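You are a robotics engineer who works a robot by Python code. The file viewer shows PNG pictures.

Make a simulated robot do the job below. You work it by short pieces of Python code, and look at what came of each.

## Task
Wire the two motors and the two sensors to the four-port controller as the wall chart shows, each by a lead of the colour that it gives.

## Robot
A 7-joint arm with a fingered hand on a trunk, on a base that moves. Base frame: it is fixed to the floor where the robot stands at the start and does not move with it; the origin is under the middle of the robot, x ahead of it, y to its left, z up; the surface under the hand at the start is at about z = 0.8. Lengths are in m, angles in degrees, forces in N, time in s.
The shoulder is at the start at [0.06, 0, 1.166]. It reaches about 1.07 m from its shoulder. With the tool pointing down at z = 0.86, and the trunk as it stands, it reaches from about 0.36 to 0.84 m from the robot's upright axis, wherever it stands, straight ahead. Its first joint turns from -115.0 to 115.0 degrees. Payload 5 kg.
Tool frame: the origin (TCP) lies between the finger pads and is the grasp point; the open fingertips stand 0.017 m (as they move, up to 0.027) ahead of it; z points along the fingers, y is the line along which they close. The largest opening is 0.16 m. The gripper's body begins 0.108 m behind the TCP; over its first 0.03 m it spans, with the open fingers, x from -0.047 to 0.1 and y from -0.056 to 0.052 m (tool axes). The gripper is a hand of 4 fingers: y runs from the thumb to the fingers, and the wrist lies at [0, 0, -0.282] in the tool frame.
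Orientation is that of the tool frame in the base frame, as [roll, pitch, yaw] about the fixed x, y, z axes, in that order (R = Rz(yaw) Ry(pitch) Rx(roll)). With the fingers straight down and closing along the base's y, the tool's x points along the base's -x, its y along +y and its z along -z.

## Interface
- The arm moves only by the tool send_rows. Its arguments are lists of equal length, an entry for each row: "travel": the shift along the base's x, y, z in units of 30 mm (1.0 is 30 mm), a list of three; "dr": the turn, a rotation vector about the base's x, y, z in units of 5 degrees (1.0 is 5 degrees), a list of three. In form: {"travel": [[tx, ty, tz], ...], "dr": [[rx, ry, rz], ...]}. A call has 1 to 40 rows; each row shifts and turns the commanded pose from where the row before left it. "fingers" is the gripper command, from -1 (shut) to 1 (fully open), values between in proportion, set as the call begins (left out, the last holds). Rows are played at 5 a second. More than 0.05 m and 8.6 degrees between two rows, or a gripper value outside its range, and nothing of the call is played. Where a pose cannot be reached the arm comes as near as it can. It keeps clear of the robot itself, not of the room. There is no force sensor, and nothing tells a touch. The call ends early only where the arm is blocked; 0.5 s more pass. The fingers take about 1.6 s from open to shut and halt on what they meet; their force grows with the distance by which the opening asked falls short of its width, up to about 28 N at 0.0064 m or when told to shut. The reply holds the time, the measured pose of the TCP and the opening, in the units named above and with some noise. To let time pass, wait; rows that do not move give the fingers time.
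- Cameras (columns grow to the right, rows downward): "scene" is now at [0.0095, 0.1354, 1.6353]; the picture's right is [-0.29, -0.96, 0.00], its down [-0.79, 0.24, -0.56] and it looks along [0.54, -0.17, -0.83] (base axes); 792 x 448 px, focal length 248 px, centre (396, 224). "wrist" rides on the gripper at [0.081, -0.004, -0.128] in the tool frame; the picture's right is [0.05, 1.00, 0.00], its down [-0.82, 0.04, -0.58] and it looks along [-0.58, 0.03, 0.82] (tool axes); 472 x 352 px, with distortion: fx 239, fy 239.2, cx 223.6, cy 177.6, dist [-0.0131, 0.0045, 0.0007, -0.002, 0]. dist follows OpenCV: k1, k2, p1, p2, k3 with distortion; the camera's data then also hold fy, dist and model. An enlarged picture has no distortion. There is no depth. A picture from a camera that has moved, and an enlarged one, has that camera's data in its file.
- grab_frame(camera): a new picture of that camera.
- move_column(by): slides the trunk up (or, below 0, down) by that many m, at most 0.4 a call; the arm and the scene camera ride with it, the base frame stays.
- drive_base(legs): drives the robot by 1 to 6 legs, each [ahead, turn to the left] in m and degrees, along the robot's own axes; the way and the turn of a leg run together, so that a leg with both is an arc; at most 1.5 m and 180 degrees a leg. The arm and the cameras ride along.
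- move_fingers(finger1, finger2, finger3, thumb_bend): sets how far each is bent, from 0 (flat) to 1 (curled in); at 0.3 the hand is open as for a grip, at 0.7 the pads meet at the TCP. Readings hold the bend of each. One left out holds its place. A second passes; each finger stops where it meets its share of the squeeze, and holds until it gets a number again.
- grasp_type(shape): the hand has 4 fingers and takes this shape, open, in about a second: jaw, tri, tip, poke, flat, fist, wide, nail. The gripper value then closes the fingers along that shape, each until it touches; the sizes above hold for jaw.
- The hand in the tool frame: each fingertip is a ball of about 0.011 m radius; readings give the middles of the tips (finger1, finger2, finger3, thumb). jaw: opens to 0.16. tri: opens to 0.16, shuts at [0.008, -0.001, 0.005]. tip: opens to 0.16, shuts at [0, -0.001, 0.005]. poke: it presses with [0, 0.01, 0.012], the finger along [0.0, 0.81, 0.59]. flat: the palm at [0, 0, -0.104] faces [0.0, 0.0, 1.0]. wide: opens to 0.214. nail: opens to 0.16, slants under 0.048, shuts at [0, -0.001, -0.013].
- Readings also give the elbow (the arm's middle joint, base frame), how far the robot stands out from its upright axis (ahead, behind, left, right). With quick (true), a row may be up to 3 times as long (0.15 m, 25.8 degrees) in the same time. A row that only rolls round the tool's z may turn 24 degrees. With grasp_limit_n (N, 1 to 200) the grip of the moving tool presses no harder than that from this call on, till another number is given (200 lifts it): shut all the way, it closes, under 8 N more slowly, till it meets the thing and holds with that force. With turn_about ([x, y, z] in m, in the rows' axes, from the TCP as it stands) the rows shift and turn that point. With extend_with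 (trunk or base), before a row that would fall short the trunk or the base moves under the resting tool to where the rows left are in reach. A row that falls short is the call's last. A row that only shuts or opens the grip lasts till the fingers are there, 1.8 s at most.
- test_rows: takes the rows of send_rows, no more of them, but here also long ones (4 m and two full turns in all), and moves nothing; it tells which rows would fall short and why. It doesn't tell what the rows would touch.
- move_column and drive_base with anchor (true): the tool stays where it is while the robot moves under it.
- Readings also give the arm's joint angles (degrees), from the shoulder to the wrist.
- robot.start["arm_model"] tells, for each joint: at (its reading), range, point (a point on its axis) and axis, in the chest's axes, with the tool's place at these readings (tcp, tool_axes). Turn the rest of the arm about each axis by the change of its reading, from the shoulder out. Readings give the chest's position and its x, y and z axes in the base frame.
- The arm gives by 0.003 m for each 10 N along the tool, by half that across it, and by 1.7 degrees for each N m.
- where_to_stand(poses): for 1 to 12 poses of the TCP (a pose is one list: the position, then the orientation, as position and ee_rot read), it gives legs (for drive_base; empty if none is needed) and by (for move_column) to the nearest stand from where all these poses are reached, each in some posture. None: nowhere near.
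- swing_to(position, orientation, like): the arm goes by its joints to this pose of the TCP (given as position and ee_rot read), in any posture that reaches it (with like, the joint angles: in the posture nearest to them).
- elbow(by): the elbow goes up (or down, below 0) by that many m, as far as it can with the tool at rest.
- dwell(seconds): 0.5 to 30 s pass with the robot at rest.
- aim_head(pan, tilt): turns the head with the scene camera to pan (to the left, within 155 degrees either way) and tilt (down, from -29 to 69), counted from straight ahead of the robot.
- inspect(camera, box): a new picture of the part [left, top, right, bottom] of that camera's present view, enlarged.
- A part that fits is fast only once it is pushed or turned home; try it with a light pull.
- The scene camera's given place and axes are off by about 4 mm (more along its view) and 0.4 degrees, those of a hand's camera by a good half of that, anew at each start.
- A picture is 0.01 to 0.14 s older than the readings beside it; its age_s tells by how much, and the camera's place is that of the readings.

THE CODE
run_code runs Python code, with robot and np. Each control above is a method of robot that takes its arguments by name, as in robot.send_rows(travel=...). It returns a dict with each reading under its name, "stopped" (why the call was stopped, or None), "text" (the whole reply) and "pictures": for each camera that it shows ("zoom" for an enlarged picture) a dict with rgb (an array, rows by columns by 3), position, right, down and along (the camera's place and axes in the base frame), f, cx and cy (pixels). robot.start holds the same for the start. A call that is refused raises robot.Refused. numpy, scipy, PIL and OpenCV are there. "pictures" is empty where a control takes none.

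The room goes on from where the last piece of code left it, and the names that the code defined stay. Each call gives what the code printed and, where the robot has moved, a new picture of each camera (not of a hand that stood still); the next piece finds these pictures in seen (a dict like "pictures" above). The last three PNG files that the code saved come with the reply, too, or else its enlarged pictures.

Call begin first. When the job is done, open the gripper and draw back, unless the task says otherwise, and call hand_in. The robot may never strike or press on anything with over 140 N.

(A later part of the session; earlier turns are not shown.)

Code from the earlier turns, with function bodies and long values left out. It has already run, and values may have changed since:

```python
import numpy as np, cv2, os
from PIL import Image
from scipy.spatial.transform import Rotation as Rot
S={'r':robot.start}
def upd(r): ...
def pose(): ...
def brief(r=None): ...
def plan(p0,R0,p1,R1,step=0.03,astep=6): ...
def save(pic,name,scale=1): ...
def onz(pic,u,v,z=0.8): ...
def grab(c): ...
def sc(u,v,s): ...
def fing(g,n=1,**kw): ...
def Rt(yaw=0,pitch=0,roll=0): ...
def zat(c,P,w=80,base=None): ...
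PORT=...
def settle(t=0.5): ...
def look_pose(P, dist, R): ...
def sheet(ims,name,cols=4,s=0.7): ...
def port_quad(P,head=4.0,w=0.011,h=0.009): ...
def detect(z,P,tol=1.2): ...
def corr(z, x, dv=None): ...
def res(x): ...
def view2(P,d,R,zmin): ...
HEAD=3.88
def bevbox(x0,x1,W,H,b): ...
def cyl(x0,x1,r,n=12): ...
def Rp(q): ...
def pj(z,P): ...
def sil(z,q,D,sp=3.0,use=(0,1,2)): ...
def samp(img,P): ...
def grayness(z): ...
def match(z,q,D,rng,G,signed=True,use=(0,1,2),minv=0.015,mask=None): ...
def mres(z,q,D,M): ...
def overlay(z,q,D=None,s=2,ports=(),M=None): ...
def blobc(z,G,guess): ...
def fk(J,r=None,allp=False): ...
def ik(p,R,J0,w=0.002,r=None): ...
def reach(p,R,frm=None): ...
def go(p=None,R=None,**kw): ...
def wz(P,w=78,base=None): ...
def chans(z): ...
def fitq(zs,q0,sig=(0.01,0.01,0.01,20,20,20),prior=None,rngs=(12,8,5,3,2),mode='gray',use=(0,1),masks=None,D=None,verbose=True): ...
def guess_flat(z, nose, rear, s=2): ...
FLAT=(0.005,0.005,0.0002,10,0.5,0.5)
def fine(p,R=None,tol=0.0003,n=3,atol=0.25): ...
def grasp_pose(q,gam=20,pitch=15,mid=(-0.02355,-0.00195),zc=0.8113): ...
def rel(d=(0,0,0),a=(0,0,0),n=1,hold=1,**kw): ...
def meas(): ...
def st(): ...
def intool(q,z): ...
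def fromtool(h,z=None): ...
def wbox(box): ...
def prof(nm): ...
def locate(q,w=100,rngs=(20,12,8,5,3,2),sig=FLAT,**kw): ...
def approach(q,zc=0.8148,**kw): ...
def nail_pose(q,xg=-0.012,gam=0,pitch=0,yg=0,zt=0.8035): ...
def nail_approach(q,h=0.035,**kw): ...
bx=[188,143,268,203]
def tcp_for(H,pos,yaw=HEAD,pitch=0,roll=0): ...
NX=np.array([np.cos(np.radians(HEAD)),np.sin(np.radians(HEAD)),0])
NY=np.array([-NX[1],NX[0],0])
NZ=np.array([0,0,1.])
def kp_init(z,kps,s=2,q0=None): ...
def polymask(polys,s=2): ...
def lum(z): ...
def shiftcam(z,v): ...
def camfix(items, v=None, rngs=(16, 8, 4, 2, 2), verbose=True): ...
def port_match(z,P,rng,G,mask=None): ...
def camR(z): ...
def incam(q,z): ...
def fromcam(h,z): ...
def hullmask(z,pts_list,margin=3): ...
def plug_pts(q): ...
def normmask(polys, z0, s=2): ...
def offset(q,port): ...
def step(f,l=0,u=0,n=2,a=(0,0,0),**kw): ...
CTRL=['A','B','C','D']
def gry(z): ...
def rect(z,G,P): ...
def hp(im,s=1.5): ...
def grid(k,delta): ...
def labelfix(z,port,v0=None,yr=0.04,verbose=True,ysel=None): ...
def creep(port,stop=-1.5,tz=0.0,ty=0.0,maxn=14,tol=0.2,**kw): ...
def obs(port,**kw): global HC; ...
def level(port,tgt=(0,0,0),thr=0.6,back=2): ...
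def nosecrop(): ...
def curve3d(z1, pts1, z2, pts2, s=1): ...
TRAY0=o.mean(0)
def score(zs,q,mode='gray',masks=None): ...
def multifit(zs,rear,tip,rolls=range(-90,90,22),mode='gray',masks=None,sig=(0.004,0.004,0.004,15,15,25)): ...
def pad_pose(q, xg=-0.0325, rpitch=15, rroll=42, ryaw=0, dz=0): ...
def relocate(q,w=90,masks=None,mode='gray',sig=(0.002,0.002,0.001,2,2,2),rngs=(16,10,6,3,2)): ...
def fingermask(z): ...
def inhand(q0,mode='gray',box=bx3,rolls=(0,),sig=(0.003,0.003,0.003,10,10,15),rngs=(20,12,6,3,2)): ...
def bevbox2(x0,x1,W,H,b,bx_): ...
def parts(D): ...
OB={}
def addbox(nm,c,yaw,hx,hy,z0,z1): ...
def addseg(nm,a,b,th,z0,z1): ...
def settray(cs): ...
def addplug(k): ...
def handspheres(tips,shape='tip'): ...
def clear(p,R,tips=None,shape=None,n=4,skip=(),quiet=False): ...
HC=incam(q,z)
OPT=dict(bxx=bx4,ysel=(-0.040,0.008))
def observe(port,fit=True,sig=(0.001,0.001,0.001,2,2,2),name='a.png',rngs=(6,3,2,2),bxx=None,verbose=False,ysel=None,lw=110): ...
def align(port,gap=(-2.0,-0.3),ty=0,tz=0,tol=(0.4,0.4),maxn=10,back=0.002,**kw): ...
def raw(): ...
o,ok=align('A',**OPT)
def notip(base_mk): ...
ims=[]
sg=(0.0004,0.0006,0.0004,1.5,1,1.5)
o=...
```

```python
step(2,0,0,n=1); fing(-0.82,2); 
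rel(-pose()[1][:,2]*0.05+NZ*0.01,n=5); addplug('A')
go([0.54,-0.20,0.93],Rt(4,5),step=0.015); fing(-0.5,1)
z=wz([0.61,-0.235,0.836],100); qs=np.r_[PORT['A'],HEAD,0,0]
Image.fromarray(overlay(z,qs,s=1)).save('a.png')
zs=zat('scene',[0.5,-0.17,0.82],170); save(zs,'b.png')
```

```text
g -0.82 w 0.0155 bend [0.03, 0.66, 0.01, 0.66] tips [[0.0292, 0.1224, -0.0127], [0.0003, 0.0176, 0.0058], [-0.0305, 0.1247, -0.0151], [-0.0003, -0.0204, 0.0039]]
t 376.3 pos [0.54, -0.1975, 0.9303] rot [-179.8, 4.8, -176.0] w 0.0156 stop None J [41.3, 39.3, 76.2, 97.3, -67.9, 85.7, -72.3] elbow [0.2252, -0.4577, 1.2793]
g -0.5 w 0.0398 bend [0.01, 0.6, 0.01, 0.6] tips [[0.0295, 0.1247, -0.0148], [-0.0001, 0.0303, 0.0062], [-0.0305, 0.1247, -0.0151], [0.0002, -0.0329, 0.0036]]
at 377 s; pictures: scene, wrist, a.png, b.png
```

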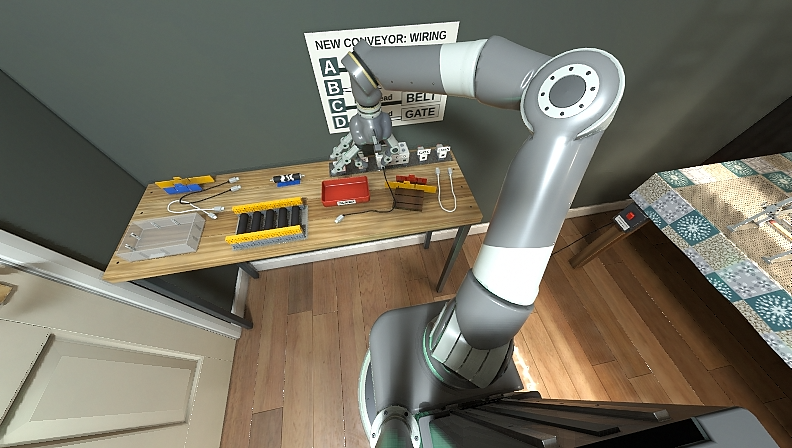

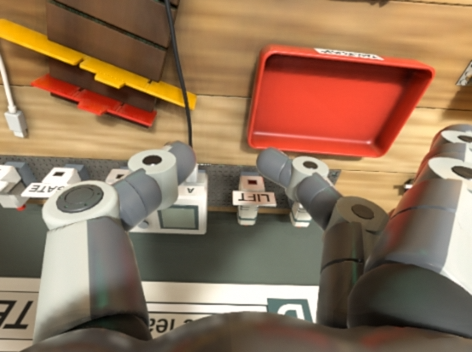

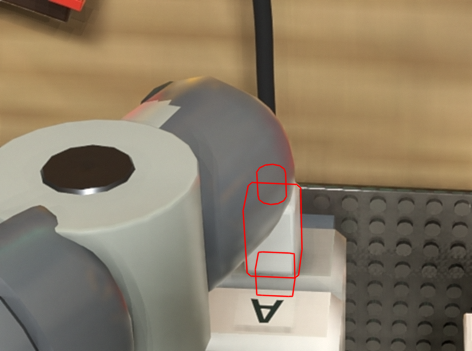

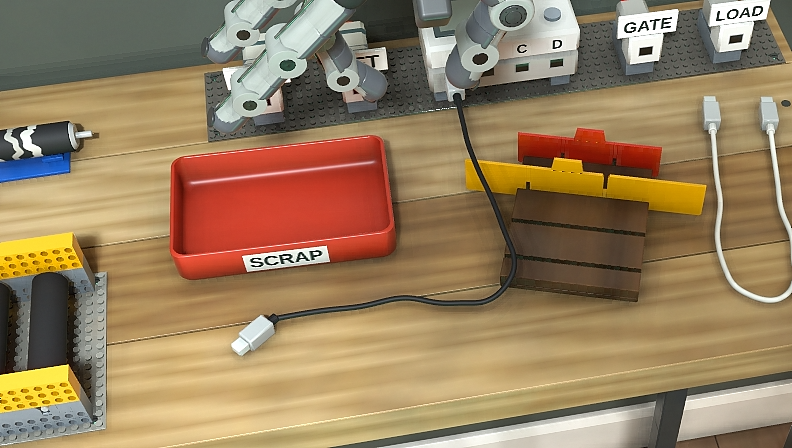

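```python
TD=[[0.03,0.096,0.004],[0,0.0095,0.007],[-0.03,0.096,0.004],[0,-0.013,0.0045]]
TF=[[0.03,0.113,-0.005],[0,0.0095,0.007],[-0.03,0.113,-0.005],[0,-0.013,0.0045]]
OB0=dict(OB)
for port in ['B','C','D','LIFT','BELT','GATE','LOAD']:
    OB.clear(); OB.update(OB0)
    for k in PORT:
        if k!=port and not(port in CTRL and k in CTRL and CTRL.index(k)>CTRL.index(port)): addplug(k)
    print(port)
    for ro in (10,18,25,32):
        row=[]
        for pi in (10,17,25):
            m=[]
            for tips in (TD,TF):
                m.append(min(clear(*pad_pose(np.r_[PORT[port]-NX*g,HEAD,0,0],rroll=ro,rpitch=pi),tips=tips,shape='tip',quiet=True) for g in (0,0.014)))
            row.append(m)
        print('  roll',ro,row)
OB.clear(); OB.update(OB0)
```

```text
B
  roll 10 [[-6.9, -5.4], [-5.9, -3.2], [-4.3, -2.8]]
  roll 18 [[-6.9, 0.3], [-5.4, 0.2], [-2.0, 0.1]]
  roll 25 [[-0.8, 2.2], [2.1, 2.1], [1.9, 1.9]]
  roll 32 [[3.8, 3.8], [3.8, 3.8], [2.2, 2.2]]
C
  roll 10 [[-2.3, -5.3], [-2.5, -3.2], [-2.7, -2.7]]
  roll 18 [[0.3, 0.3], [0.2, 0.2], [0.1, 0.1]]
  roll 25 [[2.2, 2.2], [2.1, 2.1], [2.0, 2.0]]
  roll 32 [[3.8, 3.8], [3.8, 3.8], [3.8, 3.8]]
D
  roll 10 [[-8.8, -4.3], [-7.8, -2.5], [-6.2, -2.8]]
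  roll 18 [[-7.8, 0.3], [-4.6, 0.2], [-0.6, 0.1]]
  roll 25 [[1.8, 2.2], [2.1, 2.1], [1.9, 1.9]]
  roll 32 [[-4.0, -4.0], [-2.2, -2.2], [-0.0, -0.0]]
LIFT
  roll 10 [[-8.0, -8.0], [-8.0, -8.0], [-8.1, -8.1]]
  roll 18 [[-9.8, -9.8], [-9.8, -9.8], [-9.8, -9.8]]
  roll 25 [[-11.2, -11.2], [-11.2, -11.2], [-11.3, -11.3]]
  roll 32 [[-12.6, -12.6], [-12.6, -12.6], [-12.7, -12.7]]
BELT
  roll 10 [[-7.5, -7.5], [-7.5, -7.5], [-7.5, -7.5]]
  roll 18 [[-9.0, -9.0], [-9.0, -9.0], [-9.0, -9.0]]
  roll 25 [[-10.0, -10.0], [-10.0, -10.0], [-9.9, -9.9]]
  roll 32 [[-10.4, -10.4], [-10.3, -10.3], [-10.3, -10.3]]
GATE
  roll 10 [[-8.8, -6.9], [-7.8, -3.6], [-6.6, 0.7]]
  roll 18 [[-7.7, 5.2], [-4.5, 8.8], [-0.5, 12.9]]
  roll 25 [[1.9, 4.8], [5.3, 5.5], [7.4, 7.4]]
  roll 32 [[-3.0, -3.0], [-1.2, -1.2], [-0.5, -0.5]]
LOAD
  roll 10 [[-6.8, -1.5], [-5.8, 1.0], [-4.2, 3.4]]
  roll 18 [[-6.8, 3.3], [-5.3, 6.7], [-1.9, 10.7]]
  roll 25 [[-0.7, 14.1], [2.6, 14.5], [6.4, 15.0]]
  roll 32 [[8.6, 13.0], [11.8, 13.3], [13.8, 13.8]]
at 377 s; pictures: none, as the robot has not moved
```

```python
fing(-0.72,1)
go([0.540,-0.1675,0.87],Rt(0,0),step=0.015,show=False); go([0.540,-0.1675,0.830],Rt(0,0),step=0.008)
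fing(-1,1,grasp_limit_n=8)
rel([0.001,0.025,0],n=6); brief()
fing(-0.75,1); rel([0,0,0.06],n=4); fing(0.2,1)
go([0.535,-0.075,0.93],Rt(4,0)); rel()
t2=wz([0.535,-0.065,0.82],260); save(t2,'a.png',1.6)
```

```text
g -0.72 w 0.0233 bend [0.02, 0.65, 0.02, 0.64] tips [[0.0295, 0.124, -0.0139], [-0.0001, 0.0211, 0.0063], [-0.0301, 0.1245, -0.0149], [0.0001, -0.0242, 0.0037]]
t 381.7 pos [0.541, -0.1666, 0.8301] rot [179.8, -0.2, 179.9] w 0.0235 stop None J [31.6, 48.4, 67.4, 97.0, -70.7, 81.1, -61.9] elbow [0.2838, -0.4444, 1.2316]
g -1 w 0.0014 bend [0.11, 0.71, 0.11, 0.69] tips [[0.0298, 0.1147, -0.0059], [-0.0007, 0.0087, 0.0063], [-0.0305, 0.1146, -0.0066], [0.0011, -0.0133, 0.0036]]
t 385.2 pos [0.5403, -0.1434, 0.8319] rot [179.8, -0.2, 179.9] w 0.001 stop None J [28.2, 48.8, 66.6, 95.4, -70.7, 81.6, -60.3] elbow [0.2929, -0.4289, 1.2304]
g -0.75 w 0.0201 bend [0.04, 0.65, 0.03, 0.65] tips [[0.0299, 0.1212, -0.0121], [-0.0001, 0.0202, 0.006], [-0.03, 0.1226, -0.014], [-0.0005, -0.0221, 0.0045]]
g 0.2 w 0.0949 bend [0.03, 0.46, 0.02, 0.47] tips [[0.0302, 0.1221, -0.0111], [0.0008, 0.0581, 0.0063], [-0.0303, 0.124, -0.0148], [0.0, -0.061, 0.0045]]
t 390.4 pos [0.5365, -0.0751, 0.9315] rot [-179.7, -0.2, -176.1] w 0.095 stop None J [18.5, 43.8, 67.6, 83.5, -69.6, 95.7, -69.2] elbow [0.2827, -0.3737, 1.2525]
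at 391 s; pictures: scene, wrist, a.png
```

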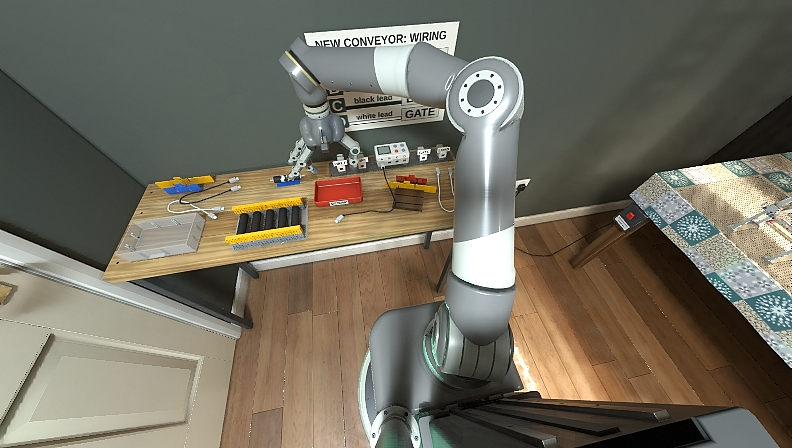

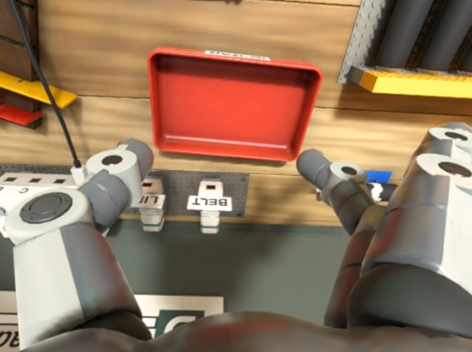

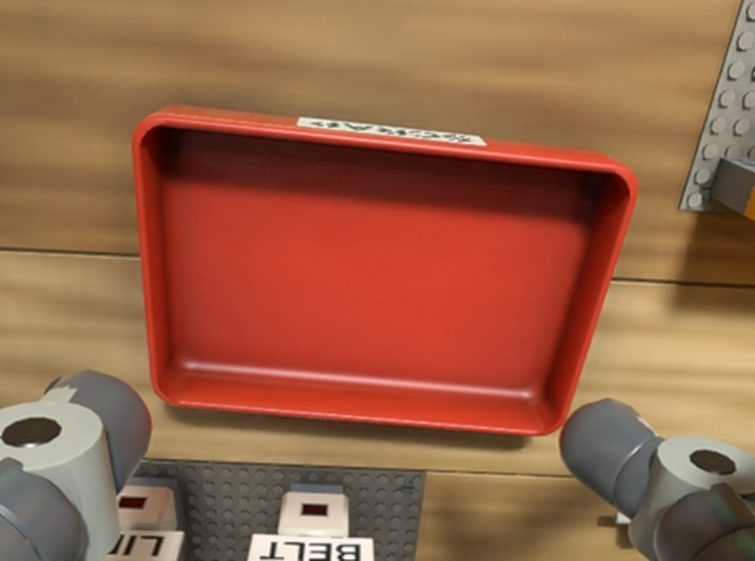

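```python
n=np.array([onz(t2,*sc(*uv,1.6),0.830) for uv in ((133,114),(640,167),(560,436),(153,401))]); print(n,n.mean(0)-TRAY0); settray(n); TRAYC=n.copy()
for ro in (20,25,30):
    print(ro,end=' '); clear(*pad_pose(np.r_[PORT['LIFT']-NX*0.014,HEAD,0,0],rroll=ro,rpitch=20),tips=TF,shape='tip')
    print(ro,end=' '); clear(*pad_pose(np.r_[PORT['LIFT'],HEAD,0,0],rroll=ro,rpitch=20),tips=TD,shape='tip')
P0=onz(grab('scene'),338,218,0.807); print(P0)
upd(robot.grasp_type(shape='nail')); fing(-0.3,1); fing(-0.62,1)
go([0.45,-0.10,0.92],Rt(70,0),show=False); R=Rt(118,0); go(P0+[0.005,-0.008,0.06],R); rel()
z=wz(P0,110); save(z,'a.png',1.5)
```

```text
[[ 0.4876 -0.1468  0.83  ]
 [ 0.4838  0.0095  0.83  ]
 [ 0.5821  0.0133  0.83  ]
 [ 0.5852 -0.1454  0.83  ]] [-0.0287  0.0298  0.    ]
20 [(-3.2, 'tray3', 'f2_0'), (-3.0, 'tray2', 'f2_0'), (15.7, 'table', 'thumbnail'), (16.4, 'yel', 'thumbdrum2')]
20 [(-2.2, 'BELTlab', 'f3_0'), (2.2, 'tray2', 'f2_0'), (3.8, 'tray3', 'f2_0'), (10.3, 'bootA', 'thumb1')]
25 [(-2.8, 'tray2', 'f2nail'), (-2.4, 'tray3', 'f2_0'), (12.5, 'bootA', 'thumbdrum2'), (13.7, 'yel', 'thumbdrum2')]
25 [(2.7, 'tray2', 'f2_0'), (4.0, 'BELTlab', 'f3_0'), (4.3, 'tray3', 'f2_0'), (5.3, 'bootA', 'thumb1')]
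30 [(-2.5, 'tray2', 'f2nail'), (-1.5, 'tray3', 'f2_0'), (8.7, 'bootA', 'thumbdrum2'), (13.1, 'yel', 'thumbdrum2')]
30 [(0.7, 'bootA', 'thumb1'), (3.3, 'tray2', 'f2_0'), (4.8, 'tray3', 'f2_0'), (8.8, 'plugA', 'thumbdrum2')]
[ 0.4268 -0.0633  0.807 ]
g -0.3 w 0.0574 bend [0.04, 0.6, 0.04, 0.46] tips [[0.0302, 0.1221, -0.0111], [0.0002, 0.0347, -0.0059], [-0.0301, 0.1202, -0.0127], [0.001, -0.0401, -0.0037]]
g -0.62 w 0.0311 bend [0.02, 0.68, 0.01, 0.52] tips [[0.0295, 0.1224, -0.0128], [0.0003, 0.0247, -0.0118], [-0.03, 0.1252, -0.015], [-0.0001, -0.0295, -0.0136]]
t 400.5 pos [0.4295, -0.0721, 0.8651] rot [179.8, -0.2, -61.9] w 0.0311 stop None J [29.4, 49.6, 83.3, 107.4, -77.8, 88.1, -161.1] elbow [0.2904, -0.4294, 1.2325]
at 401 s; pictures: scene, wrist, a.png
```

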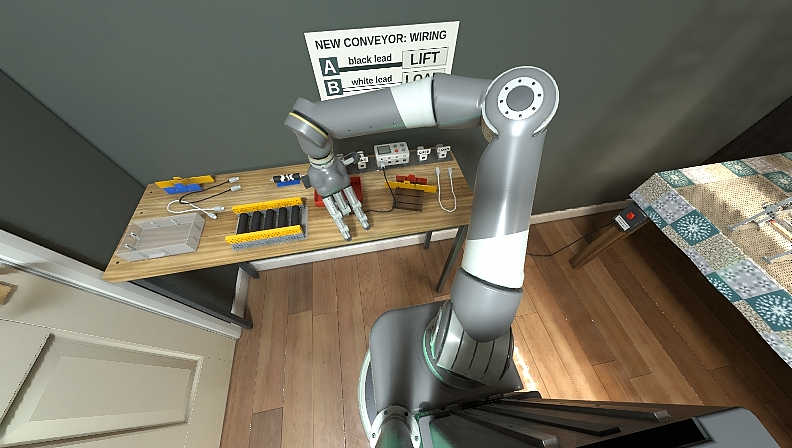

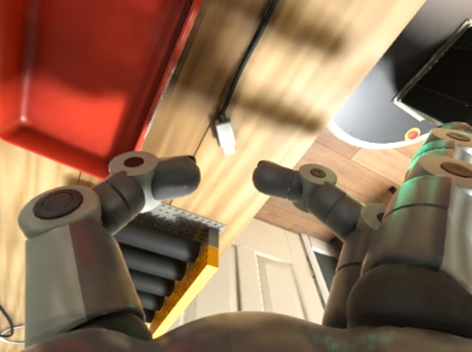

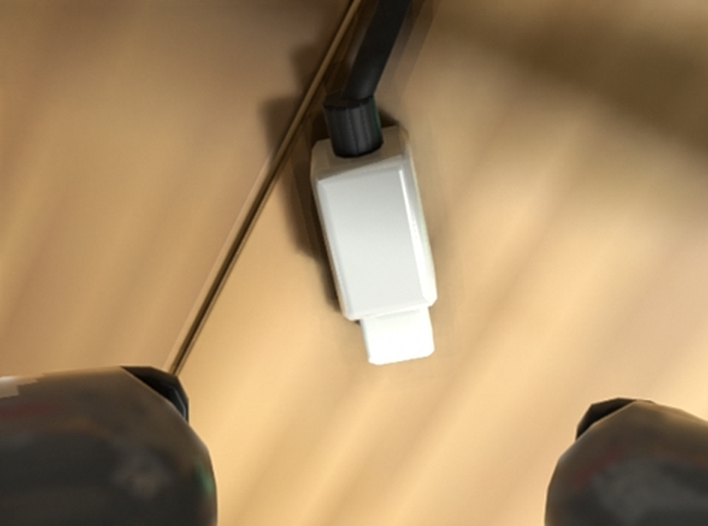

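```python
q=fitq(z,guess_flat(z,(393,311),(358,172),1.5),FLAT,rngs=(20,12,6,3,2)); print(score([z],q)); q90=fitq(z,q+[0,0,0.0005,0,0,90],FLAT); print(score([z],q90))
TN=[[0.03,0.124,-0.014],[0,0.021,-0.012],[-0.03,0.124,-0.014],[0,-0.0235,-0.0137]]
for gam in (0,-4):
    p,R=nail_pose(q,gam=gam); clear(p,R,tips=TN,skip=('table',)); print(reach(p,R)[:200])
Image.fromarray(overlay(z,q,s=1)).save('a.png')
```

```text
q [ 0.4213 -0.0621  0.8063] [132.6  -0.   -0.1] n 114 med 0.02 sd [0.07 0.09 0.19] [0.2 0.4 0.3]
0.9083022470997776
q [ 0.4211 -0.0629  0.8068] [135.6   0.2  90.5] n 97 med 0.65 sd [0.1  0.12 0.2 ] [0.2 0.5 0.4]
0.45143334723530504
[(-1.9, 'tray0', 'thumb1'), (19.7, 'tray1', 'thumbdrum2'), (46.3, 'conv', 'thumbdrum2'), (80.7, 'tray2', 'thumbdrum2')]
every row is in reach
fingertips at the last pose, as now bent (base frame): [[0.36, -0.177, 0.816], [0.412, -0.089, 0.815], [0.318, -0.134, 0.818], [0.451, -0.053, 0.817]]
[(-4.2, 'tray0', 'thumb1'), (21.8, 'tray1', 'thumbdrum2'), (50.5, 'conv', 'thumbdrum2'), (77.8, 'tray2', 'thumbdrum2')]
every row is in reach
fingertips at the last pose, as now bent (base frame): [[0.353, -0.172, 0.816], [0.41, -0.088, 0.815], [0.314, -0.126, 0.818], [0.453, -0.054, 0.817]]
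at 401 s; pictures: scene, wrist, a.png
```

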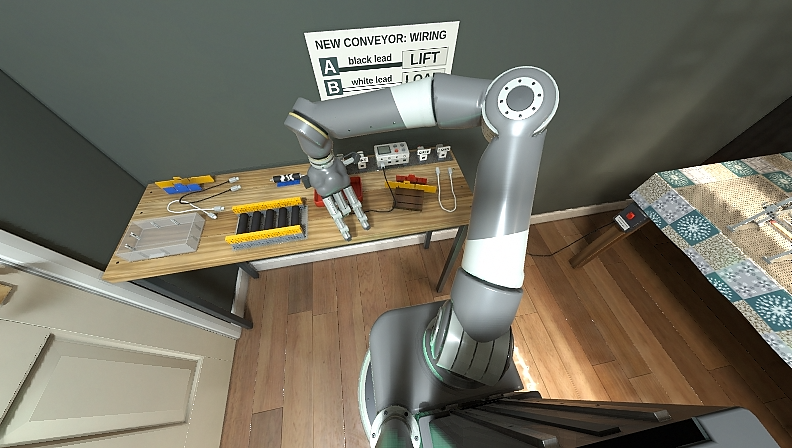

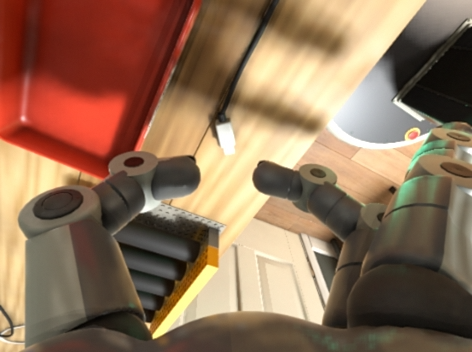

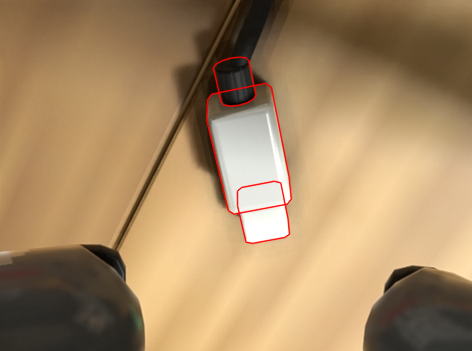

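```python
def locate(q,w=100,rngs=(20,12,8,5,3,2),sig=FLAT,**kw):
    z=wz(q[:3]+Rp(q)@np.array([-0.01,0,0]),w); q0=np.array(q); q0[2]=0.8065; q0[4]=0; q0[5]=round(q0[5]/90)*90
    return z,fitq(z,q0,sig,rngs=rngs,masks=[fingermask(z)],verbose=False,**kw)
def nail_pick(q,op=-0.72,F=5,lift=0.016,**kw):
    fing(op,1)
    z0,q=nail_approach(q,**kw)
    if abs(abs(S['r']['ee_rot'][0])-180)>0.8: raise RuntimeError('hand is tilted: contact')
    rel([0,0,-0.0008]); brief()
    fing(-1,2,grasp_limit_n=F); z1=wbox(bx)
    rel([0,0,lift],n=int(round(lift/0.008))); z2=wbox(bx); print('w',S['r']['grip_width'])
    sheet([overlay(z0,q,s=1),z1['rgb'],z2['rgb']],'a.png',3,0.9)
    return q,z1,z2
q,z1,z2=nail_pick(q,h=0.045,xg=-0.011,yg=0.003,gam=-1)
```

```text
g -0.72 w 0.0222 bend [0.03, 0.71, 0.02, 0.54] tips [[0.0307, 0.1231, -0.014], [-0.0002, 0.02, -0.0116], [-0.0299, 0.1248, -0.0134], [0.0002, -0.0247, -0.0135]]
left [ -0.9975  -1.2572 -11.5   ]
t 405.8 pos [0.4252, -0.0726, 0.8031] rot [-179.9, 0.3, -48.5] w 0.0223 stop None J [28.1, 54.5, 79.5, 111.7, -82.1, 81.9, -167.6] elbow [0.3083, -0.432, 1.2036]
left [ 0.5665 -0.1895  0.4   ]
t 406.3 pos [0.4235, -0.0723, 0.8028] rot [-179.8, 0.3, -48.5] w 0.0223 stop None J [28.1, 54.5, 79.4, 111.7, -82.2, 81.8, -167.5] elbow [0.3083, -0.432, 1.2036]
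g -1 w 0.0082 bend [0.1, 0.73, 0.1, 0.58] tips [[0.0294, 0.1156, -0.0083], [0.0001, 0.0141, -0.0128], [-0.0302, 0.1157, -0.0072], [0.0003, -0.0187, -0.0137]]
w 0.0078
at 408 s; pictures: scene, wrist, a.png
```

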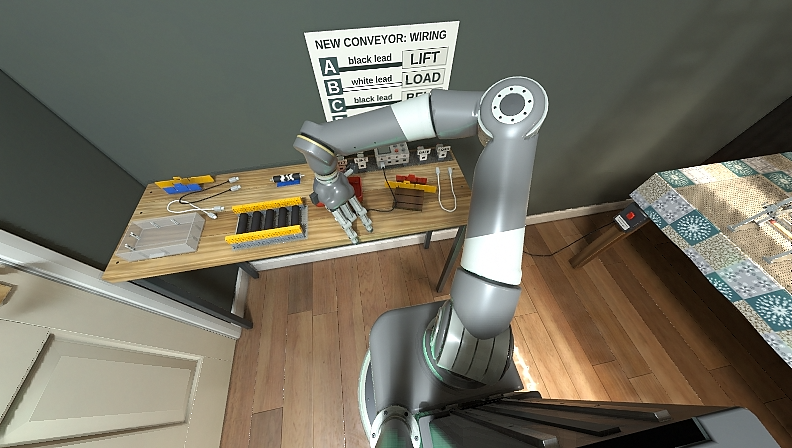

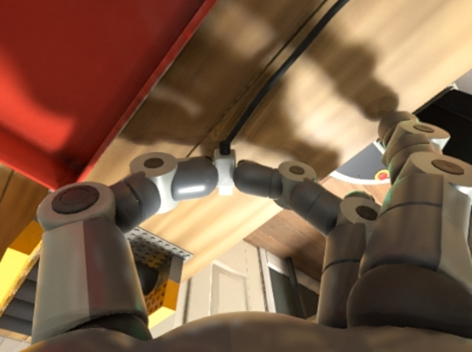

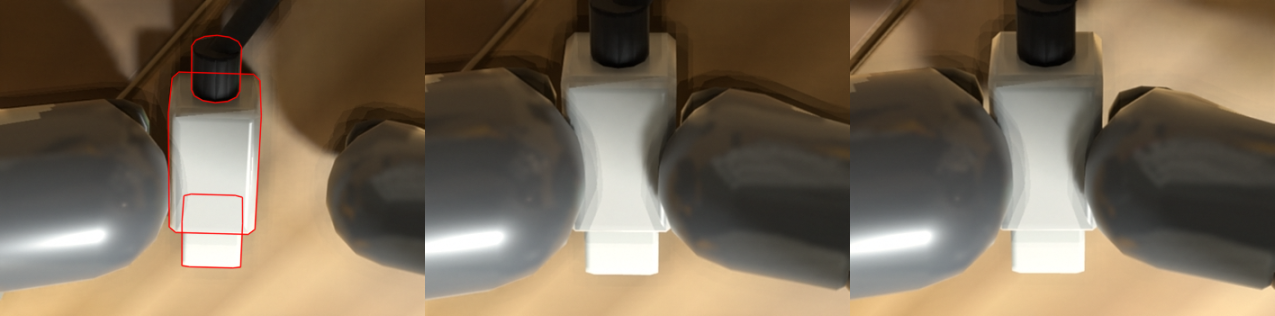

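```python
def path(ws,step=0.012,astep=5):
    p0,R0=pose(); T=[];D_=[]
    for p,R in ws:
        t,d=plan(p0,R0,p,R,step,astep); T+=t;D_+=d; p0,R0=np.array(p,float),R
    for i in range(0,len(T),40):
        tx=robot.test_rows(travel=T[i:i+40],dr=D_[i:i+40])['text']
        if 'every row is in reach' not in tx: raise RuntimeError(tx[:600])
        r=upd(robot.send_rows(travel=T[i:i+40],dr=D_[i:i+40]))
        if r['stopped'] or 'out of reach' in r['text']: raise RuntimeError(r['text'])
    brief()
path([([0.43,-0.072,0.87],Rt(125,0)),([0.48,-0.06,0.885],Rt(85,0)),([0.54,-0.06,0.88],Rt(35,0)),([0.575,-0.07,0.862],Rt(-12,0)),([0.578,-0.07,0.85],Rt(4,0))])
zs=zat('scene',[0.54,-0.14,0.83],140); save(zs,'b.png')
```

```text
t 416.4 pos [0.5774, -0.0697, 0.849] rot [-180.0, -0.5, -175.9] w 0.0081 stop None J [14.7, 53.5, 63.4, 79.7, -74.3, 90.6, -67.5] elbow [0.3244, -0.363, 1.2023]
at 416 s; pictures: scene, wrist, b.png
```

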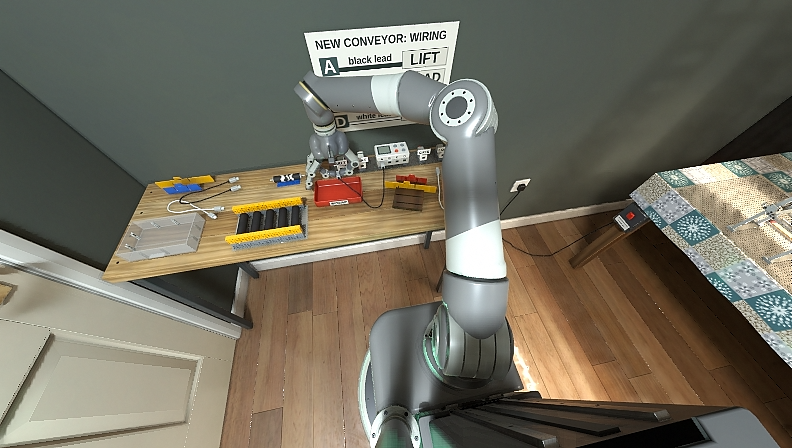

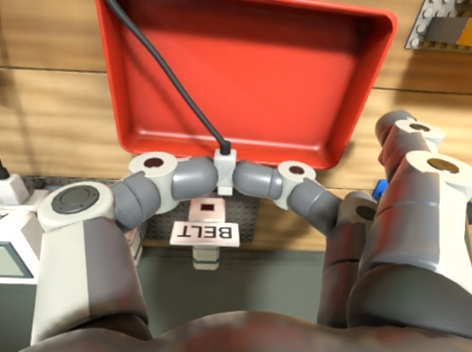

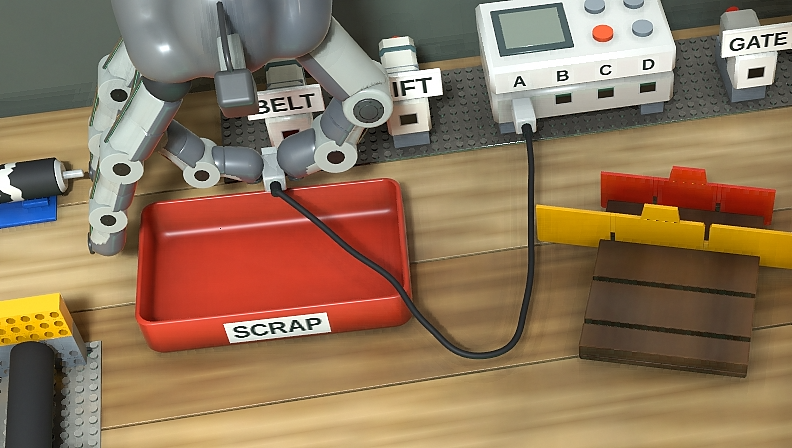

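```python
path([([0.581,-0.07,0.85],Rt(38,0))],astep=4); ims=[grab('wrist')['rgb']]
p=np.array([0.583,-0.07,0.8335]); clear(p,Rt(38,0))
sheet(ims,'a.png',1,1.0)
```

```text
t 418.7 pos [0.5821, -0.0694, 0.8514] rot [-180.0, 0.5, -141.7] w 0.0081 stop None J [15.8, 54.8, 65.9, 79.6, -77.2, 91.4, -101.1] elbow [0.3334, -0.3726, 1.1995]
[(-0.6, 'tray0', 'f1_0'), (0.2, 'LIFTlab', 'thumb1'), (1.0, 'tray1', 'f3_0'), (1.8, 'BELTlab', 'thumb1')]
at 419 s; pictures: scene, wrist, a.png
```

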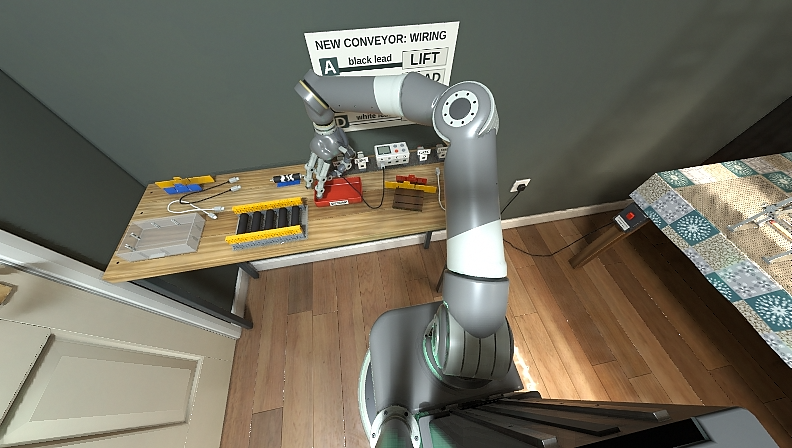

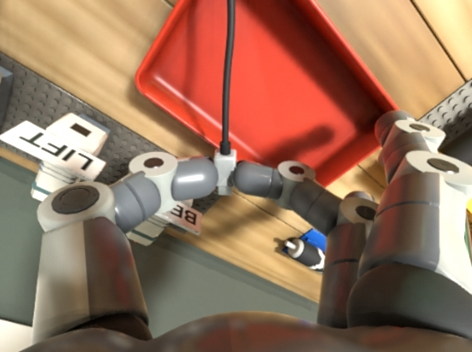

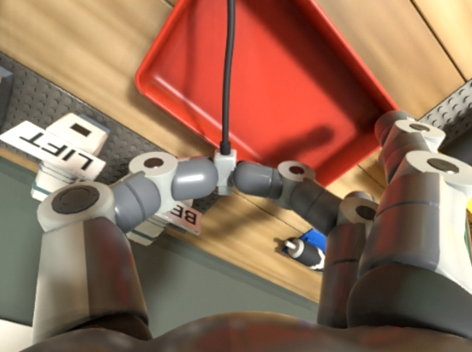

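```python
p=np.array([0.583,-0.066,0.8335]); clear(p,Rt(20,0))
path([(p+[0,0,0.012],Rt(20,0))],astep=4); path([(p,Rt(20,0))],step=0.004); ims=[wbox([164,118,292,214])['rgb']]
fing(-0.72,2); ims.append(wbox([164,118,292,214])['rgb'])
rel([0,0,0.035],n=5); ims.append(wbox([164,98,292,194])['rgb'])
sheet(ims,'a.png',3,0.9)
```

```text
[(-6.3, 'tray1', 'f1_0'), (1.7, 'tray2', 'f2nail'), (7.8, 'LIFTlab', 'thumbdrum2'), (16.6, 'BELTlab', 'thumb1')]
t 419.9 pos [0.584, -0.0663, 0.8436] rot [179.7, -0.1, -160.1] w 0.0074 stop None J [14.6, 55.0, 64.5, 78.7, -76.2, 91.1, -83.0] elbow [0.3304, -0.3598, 1.1929]
t 421.0 pos [0.5829, -0.0665, 0.8327] rot [180.0, -0.4, -160.1] w 0.0075 stop None J [14.3, 55.6, 63.9, 79.2, -76.4, 90.4, -82.3] elbow [0.3322, -0.364, 1.1889]
g -0.72 w 0.0219 bend [0.02, 0.7, 0.01, 0.55] tips [[0.0301, 0.1241, -0.014], [-0.0003, 0.0222, -0.011], [-0.0307, 0.1252, -0.015], [-0.0007, -0.0238, -0.0141]]
at 424 s; pictures: scene, wrist, a.png
```

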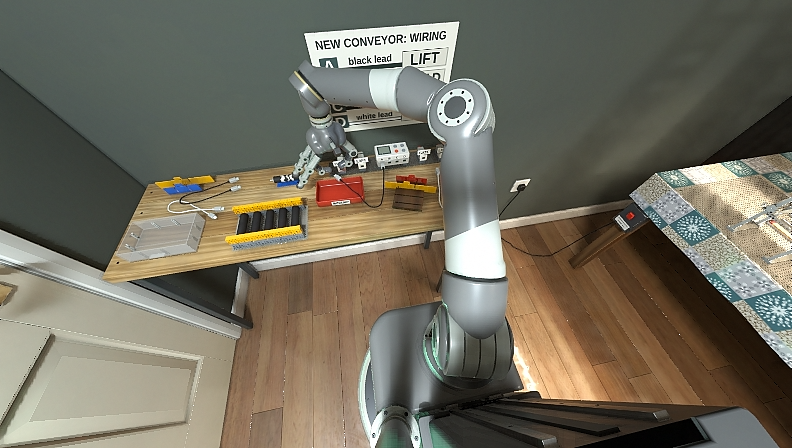

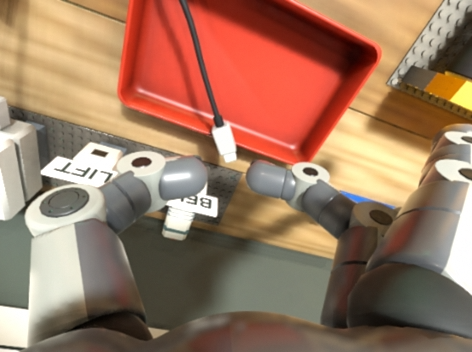

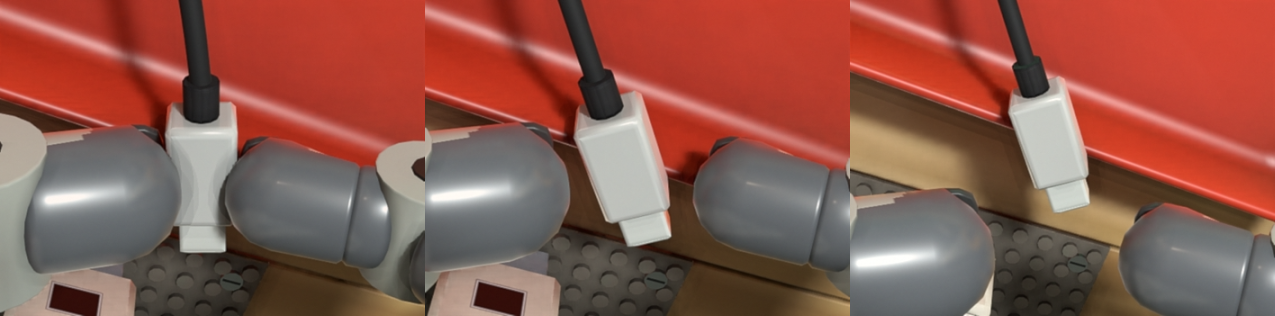

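```python
from scipy.spatial.transform import Slerp
def sweep(ws,tips=None,skip=(),margin=0.0):
    p0,R0=pose(); worst=(1e9,None); c0=min(margin,clear(p0,R0,tips=tips,skip=skip,quiet=True)-1.0)
    for p,R in ws:
        sl=Slerp([0,1],Rot.from_matrix([R0,R])); n=int(max(2,np.linalg.norm(np.array(p)-p0)/0.008,np.degrees(Rot.from_matrix(R@R0.T).magnitude())/4))
        for t in np.linspace(0,1,n+1)[1:]:
            pp=p0*(1-t)+np.array(p)*t; Rr=sl(t).as_matrix(); c=clear(pp,Rr,tips=tips,skip=skip,quiet=True)
            if c<worst[0]: worst=(c,pp,Rr)
        p0,R0=np.array(p,float),R
    if worst[0]<c0:
        clear(worst[1],worst[2],tips=tips,skip=skip); raise RuntimeError('too close at %s'%np.round(worst[1],3))
_path=path
def path(ws,step=0.012,astep=5,skip=(),margin=0.0,quiet=False):
    ws=[(np.array(p,float),R) for p,R in ws]; sweep(ws,skip=skip,margin=margin); _path(ws,step,astep)
def go(p=None,R=None,step=0.025,astep=6,show=True,skip=(),margin=0.0):
    p0,R0=pose(); path([(p0 if p is None else p,R0 if R is None else R)],step,astep,skip,margin)
go([0.555,-0.08,0.915],Rt(20,0)); upd(robot.grasp_type(shape='tip')); fing(0.0,1)
t2=wz([0.535,-0.075,0.82],280); save(t2,'b.png',1.3)
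P0=np.array([0.583,-0.066,0.836])
R=Rt(0,10); go(look_pose(P0,0.225,R)+R@np.array([-0.012,0,0]),R,margin=8); rel(); u1=wz(P0,78)
R=Rt(60,0); go(look_pose(P0,0.215,R)+R@np.array([-0.012,0,0]),R,margin=8); rel(); u2=wz(P0,78)
sheet([u1['rgb'],u2['rgb']],'a.png',2,1.0)
```

```text
t 425.1 pos [0.5544, -0.0813, 0.9144] rot [-179.9, 0.1, -160.0] w 0.0219 stop None J [18.8, 47.5, 68.1, 81.9, -73.0, 95.7, -85.7] elbow [0.2969, -0.3782, 1.2399]
g 0.0 w 0.0776 bend [0.04, 0.52, 0.04, 0.49] tips [[0.03, 0.1216, -0.0119], [-0.0007, 0.0458, 0.0051], [-0.0299, 0.1221, -0.0138], [0.0, -0.0537, 0.0039]]
t 429.6 pos [0.5382, -0.0659, 0.883] rot [180.0, 10.1, 179.7] w 0.0804 stop None J [21.9, 43.7, 70.2, 96.2, -75.4, 79.5, -48.2] elbow [0.2789, -0.3857, 1.2557]
[(5.7, 'LIFTlab', 'thumb0'), (10.7, 'BELTlab', 'thumb0'), (20.5, 'LIFT', 'thumbnail'), (27.1, 'BELT', 'thumb0')]
Traceback (most recent call last):
  File "code90", line 22, in <module>
    R=Rt(60,0); go(look_pose(P0,0.215,R)+R@np.array([-0.012,0,0]),R,margin=8); rel(); u2=wz(P0,78)
                ~~^^^^^^^^^^^^^^^^^^^^^^^^^^^^^^^^^^^^^^^^^^^^^^^^^^^^^^^^^^^
  File "code90", line 17, in go
    p0,R0=pose(); path([(p0 if p is None else p,R0 if R is None else R)],step,astep,skip,margin)
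                  ~~~~^^^^^^^^^^^^^^^^^^^^^^^^^^^^^^^^^^^^^^^^^^^^^^^^^^^^^^^^^^^^^^^^^^^^^^^^^^
  File "code90", line 15, in path
    ws=[(np.array(p,float),R) for p,R in ws]; sweep(ws,skip=skip,margin=margin); _path(ws,step,astep)
                                              ~~~~~^^^^^^^^^^^^^^^^^^^^^^^^^^^^
  File "code90", line 12, in sweep
    clear(worst[1],worst[2],tips=tips,skip=skip); raise RuntimeError('too close at %s'%np.round(worst[1],3))
                                                  ^^^^^^^^^^^^^^^^^^^^^^^^^^^^^^^^^^^^^^^^^^^^^^^^^^^^^^^^^^
RuntimeError: too close at [ 0.57  -0.094  0.883]
at 430 s; pictures: scene, wrist, b.png
```

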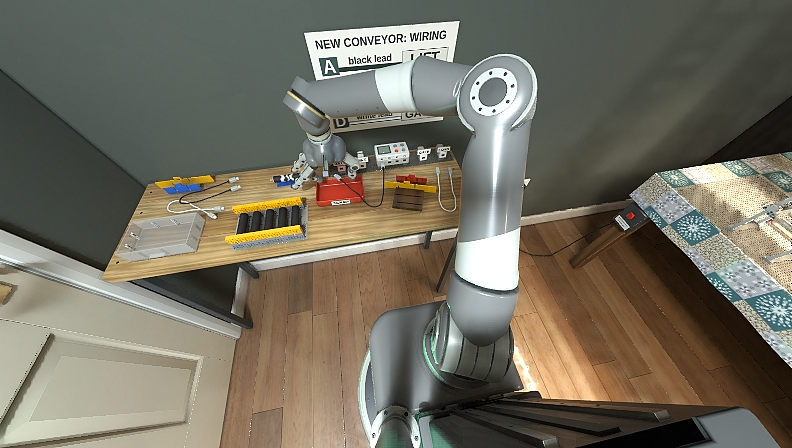

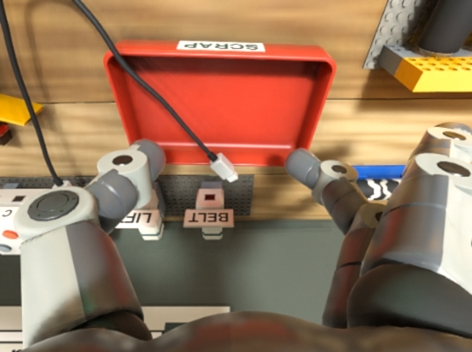

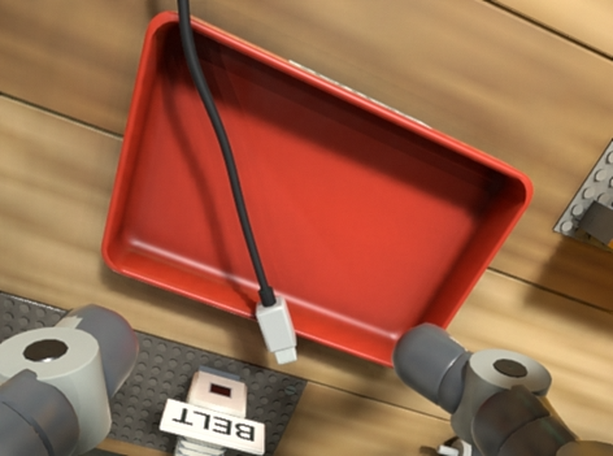

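```python
n=np.array([onz(t2,*sc(*uv,1.3),0.830) for uv in ((153,5),(536,183),(103,264))]); n=np.array([n[0],n[1],n[2]+n[1]-n[0],n[2]]); print(n,n.mean(0)-TRAY0); settray(n); TRAYC=n.copy()
a=onz(t2,*sc(270,300,1.3),0.836); b=onz(t2,*sc(287,358,1.3),0.836); print(a,b)
q=multifit([u1],a,b,rolls=(-15,0,15),mode='col',sig=(0.003,0.003,0.001,10,10,15))
Image.fromarray(overlay(u1,q,s=1)).save('a.png')
for ro in (10,18,25):
    print(ro,end=' '); clear(*pad_pose(q,xg=-0.0295,rroll=ro,rpitch=20),tips=[[0.03,0.124,-0.014],[0,0.019,0.006],[-0.03,0.124,-0.014],[0,-0.021,0.004]])
    print(ro,end=' '); clear(*pad_pose(np.r_[PORT['LIFT']-NX*0.012,HEAD,0,0],xg=-0.0295,rroll=ro,rpitch=20),tips=TF,shape='tip')
```

```text
[[ 0.4881 -0.1544  0.83  ]
 [ 0.4839  0.001   0.83  ]
 [ 0.5802  0.0055  0.83  ]
 [ 0.5844 -0.1499  0.83  ]] [-0.0292  0.0227  0.    ]
[ 0.5692 -0.0775  0.836 ] [ 0.5937 -0.0583  0.836 ]
0.69 [ 0.5901 -0.0608  0.8353] [40.1 -1.1  7.8]
0.58 [ 0.5843 -0.0647  0.8363] [36.8  4.6 -0.9]
0.56 [ 0.586  -0.0638  0.8359] [27.6 19.4 -7.9]
10 [(-11.8, 'tray2', 'thumb0'), (9.4, 'LIFT', 'thumbdrum2'), (10.1, 'LIFTlab', 'thumbdrum2'), (12.8, 'table', 'thumbnail')]
10 [(-4.4, 'tray2', 'f2_0'), (-3.3, 'tray3', 'f2_0'), (9.2, 'BELTlab', 'f3_0'), (18.1, 'table', 'thumbnail')]
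18 [(-12.9, 'tray2', 'thumb0'), (6.0, 'LIFT', 'thumbdrum2'), (7.5, 'tray3', 'thumbdrum2'), (8.2, 'LIFTlab', 'thumbdrum2')]
18 [(-3.1, 'tray2', 'f2_0'), (-2.2, 'tray3', 'f2_0'), (13.8, 'BELTlab', 'f3_0'), (16.1, 'table', 'thumbnail')]
25 [(-14.9, 'tray2', 'thumb0'), (4.3, 'tray3', 'thumb1'), (5.1, 'LIFT', 'thumbdrum2'), (8.1, 'table', 'thumbnail')]
25 [(-2.0, 'tray2', 'f2_0'), (-1.2, 'tray3', 'f2_0'), (9.8, 'bootA', 'thumbdrum2'), (14.6, 'table', 'thumbnail')]
at 430 s; pictures: a.png
```

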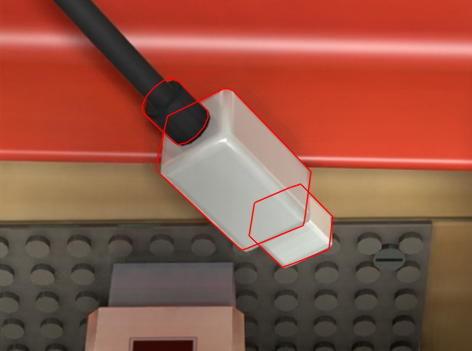

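```python
TO=[[0.03,0.124,-0.014],[0,0.017,0.006],[-0.03,0.124,-0.014],[0,-0.019,0.004]]
q=fitq([u1],q,(0.003,0.003,0.001,10,5,10),mode='gray'); q[5]=0
for xg in (-0.045,-0.05,-0.055):
    print(xg,end=' '); clear(*pad_pose(q,xg=xg,rroll=15,rpitch=15),tips=TO)
pg,Rg=pad_pose(q,xg=-0.052,rroll=15,rpitch=15)
fing(-0.8,1); go(pg+[0,0,0.035],Rg); rel()
z,q2=relocate(q,masks=fingermask,sig=(0.002,0.002,0.0003,3,2,5),w=130); Image.fromarray(overlay(z,q2,s=1)).save('a.png')
```

```text
q [ 0.5899 -0.0607  0.8355] [39.3  0.3  0.5] n 151 med 0.23 sd [0.32 0.04 0.33] [0.2 0.3 0.6]
-0.045 [(1.1, 'tray2', 'thumb0'), (14.2, 'tray3', 'thumbdrum1'), (15.0, 'table', 'thumbnail'), (21.7, 'LIFTlab', 'thumbdrum2')]
-0.05 [(4.5, 'tray2', 'thumb0'), (12.1, 'tray3', 'thumbdrum1'), (15.0, 'table', 'thumbnail'), (25.8, 'LIFTlab', 'thumbdrum2')]
-0.055 [(7.7, 'tray2', 'thumbdrum1'), (10.4, 'tray3', 'thumbdrum1'), (15.1, 'table', 'thumbnail'), (29.8, 'LIFTlab', 'thumbdrum2')]
g -0.8 w 0.0158 bend [0.02, 0.67, 0.04, 0.66] tips [[0.0298, 0.1244, -0.0143], [-0.0002, 0.0172, 0.0059], [-0.0306, 0.12, -0.0108], [0.0, -0.0217, 0.0038]]
t 434.1 pos [0.5489, -0.0971, 0.877] rot [164.4, 14.5, -144.8] w 0.0156 stop None J [40.6, 58.5, 83.9, 98.3, -68.9, 73.0, -94.7] elbow [0.2942, -0.5026, 1.1857]
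q [ 0.5889 -0.062   0.8355] [39.4  0.1  1.1] n 50 med 0.05 sd [0.25 0.31 0.29] [0.3 0.7 1. ]
at 435 s; pictures: scene, wrist, a.png
```

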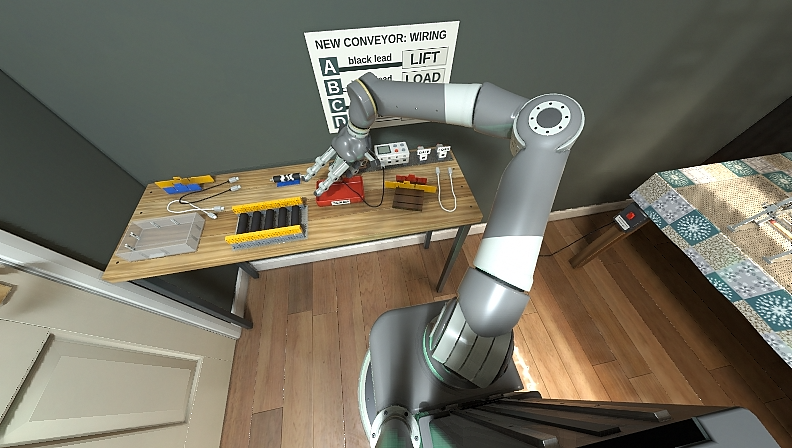

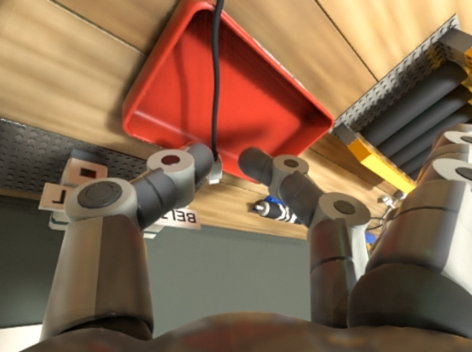

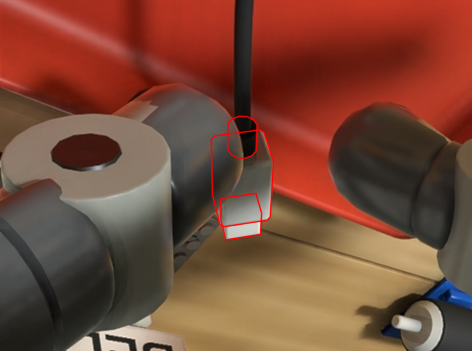

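```python
pg,Rg=pad_pose(q2,xg=-0.050,rroll=15,rpitch=15); go(pg,pose()[1],step=0.008); rel()
bx5=[170,130,286,216]; ims=[wbox(bx5)['rgb']]
fing(-1,2,grasp_limit_n=10); z1=wbox(bx5); ims.append(z1['rgb']); HC=incam(q2,z1)
rel([0,0,0.015],n=3); ims.append(wbox(bx5)['rgb'])
zs=zat('scene',[0.57,-0.075,0.84],60)
sheet(ims,'a.png',3,0.9); save(zs,'b.png',0.8)
```

```text
t 436.1 pos [0.5504, -0.0939, 0.84] rot [164.5, 14.4, -144.9] w 0.0156 stop None J [39.3, 60.5, 80.8, 99.6, -70.1, 69.1, -92.6] elbow [0.3003, -0.5028, 1.1685]
g -1 w 0.0 bend [0.04, 0.7, 0.03, 0.7] tips [[0.0291, 0.1226, -0.012], [0.0006, 0.011, 0.0066], [-0.03, 0.1216, -0.0119], [0.0006, -0.0129, 0.0048]]
at 439 s; pictures: scene, wrist, a.png, b.png
```

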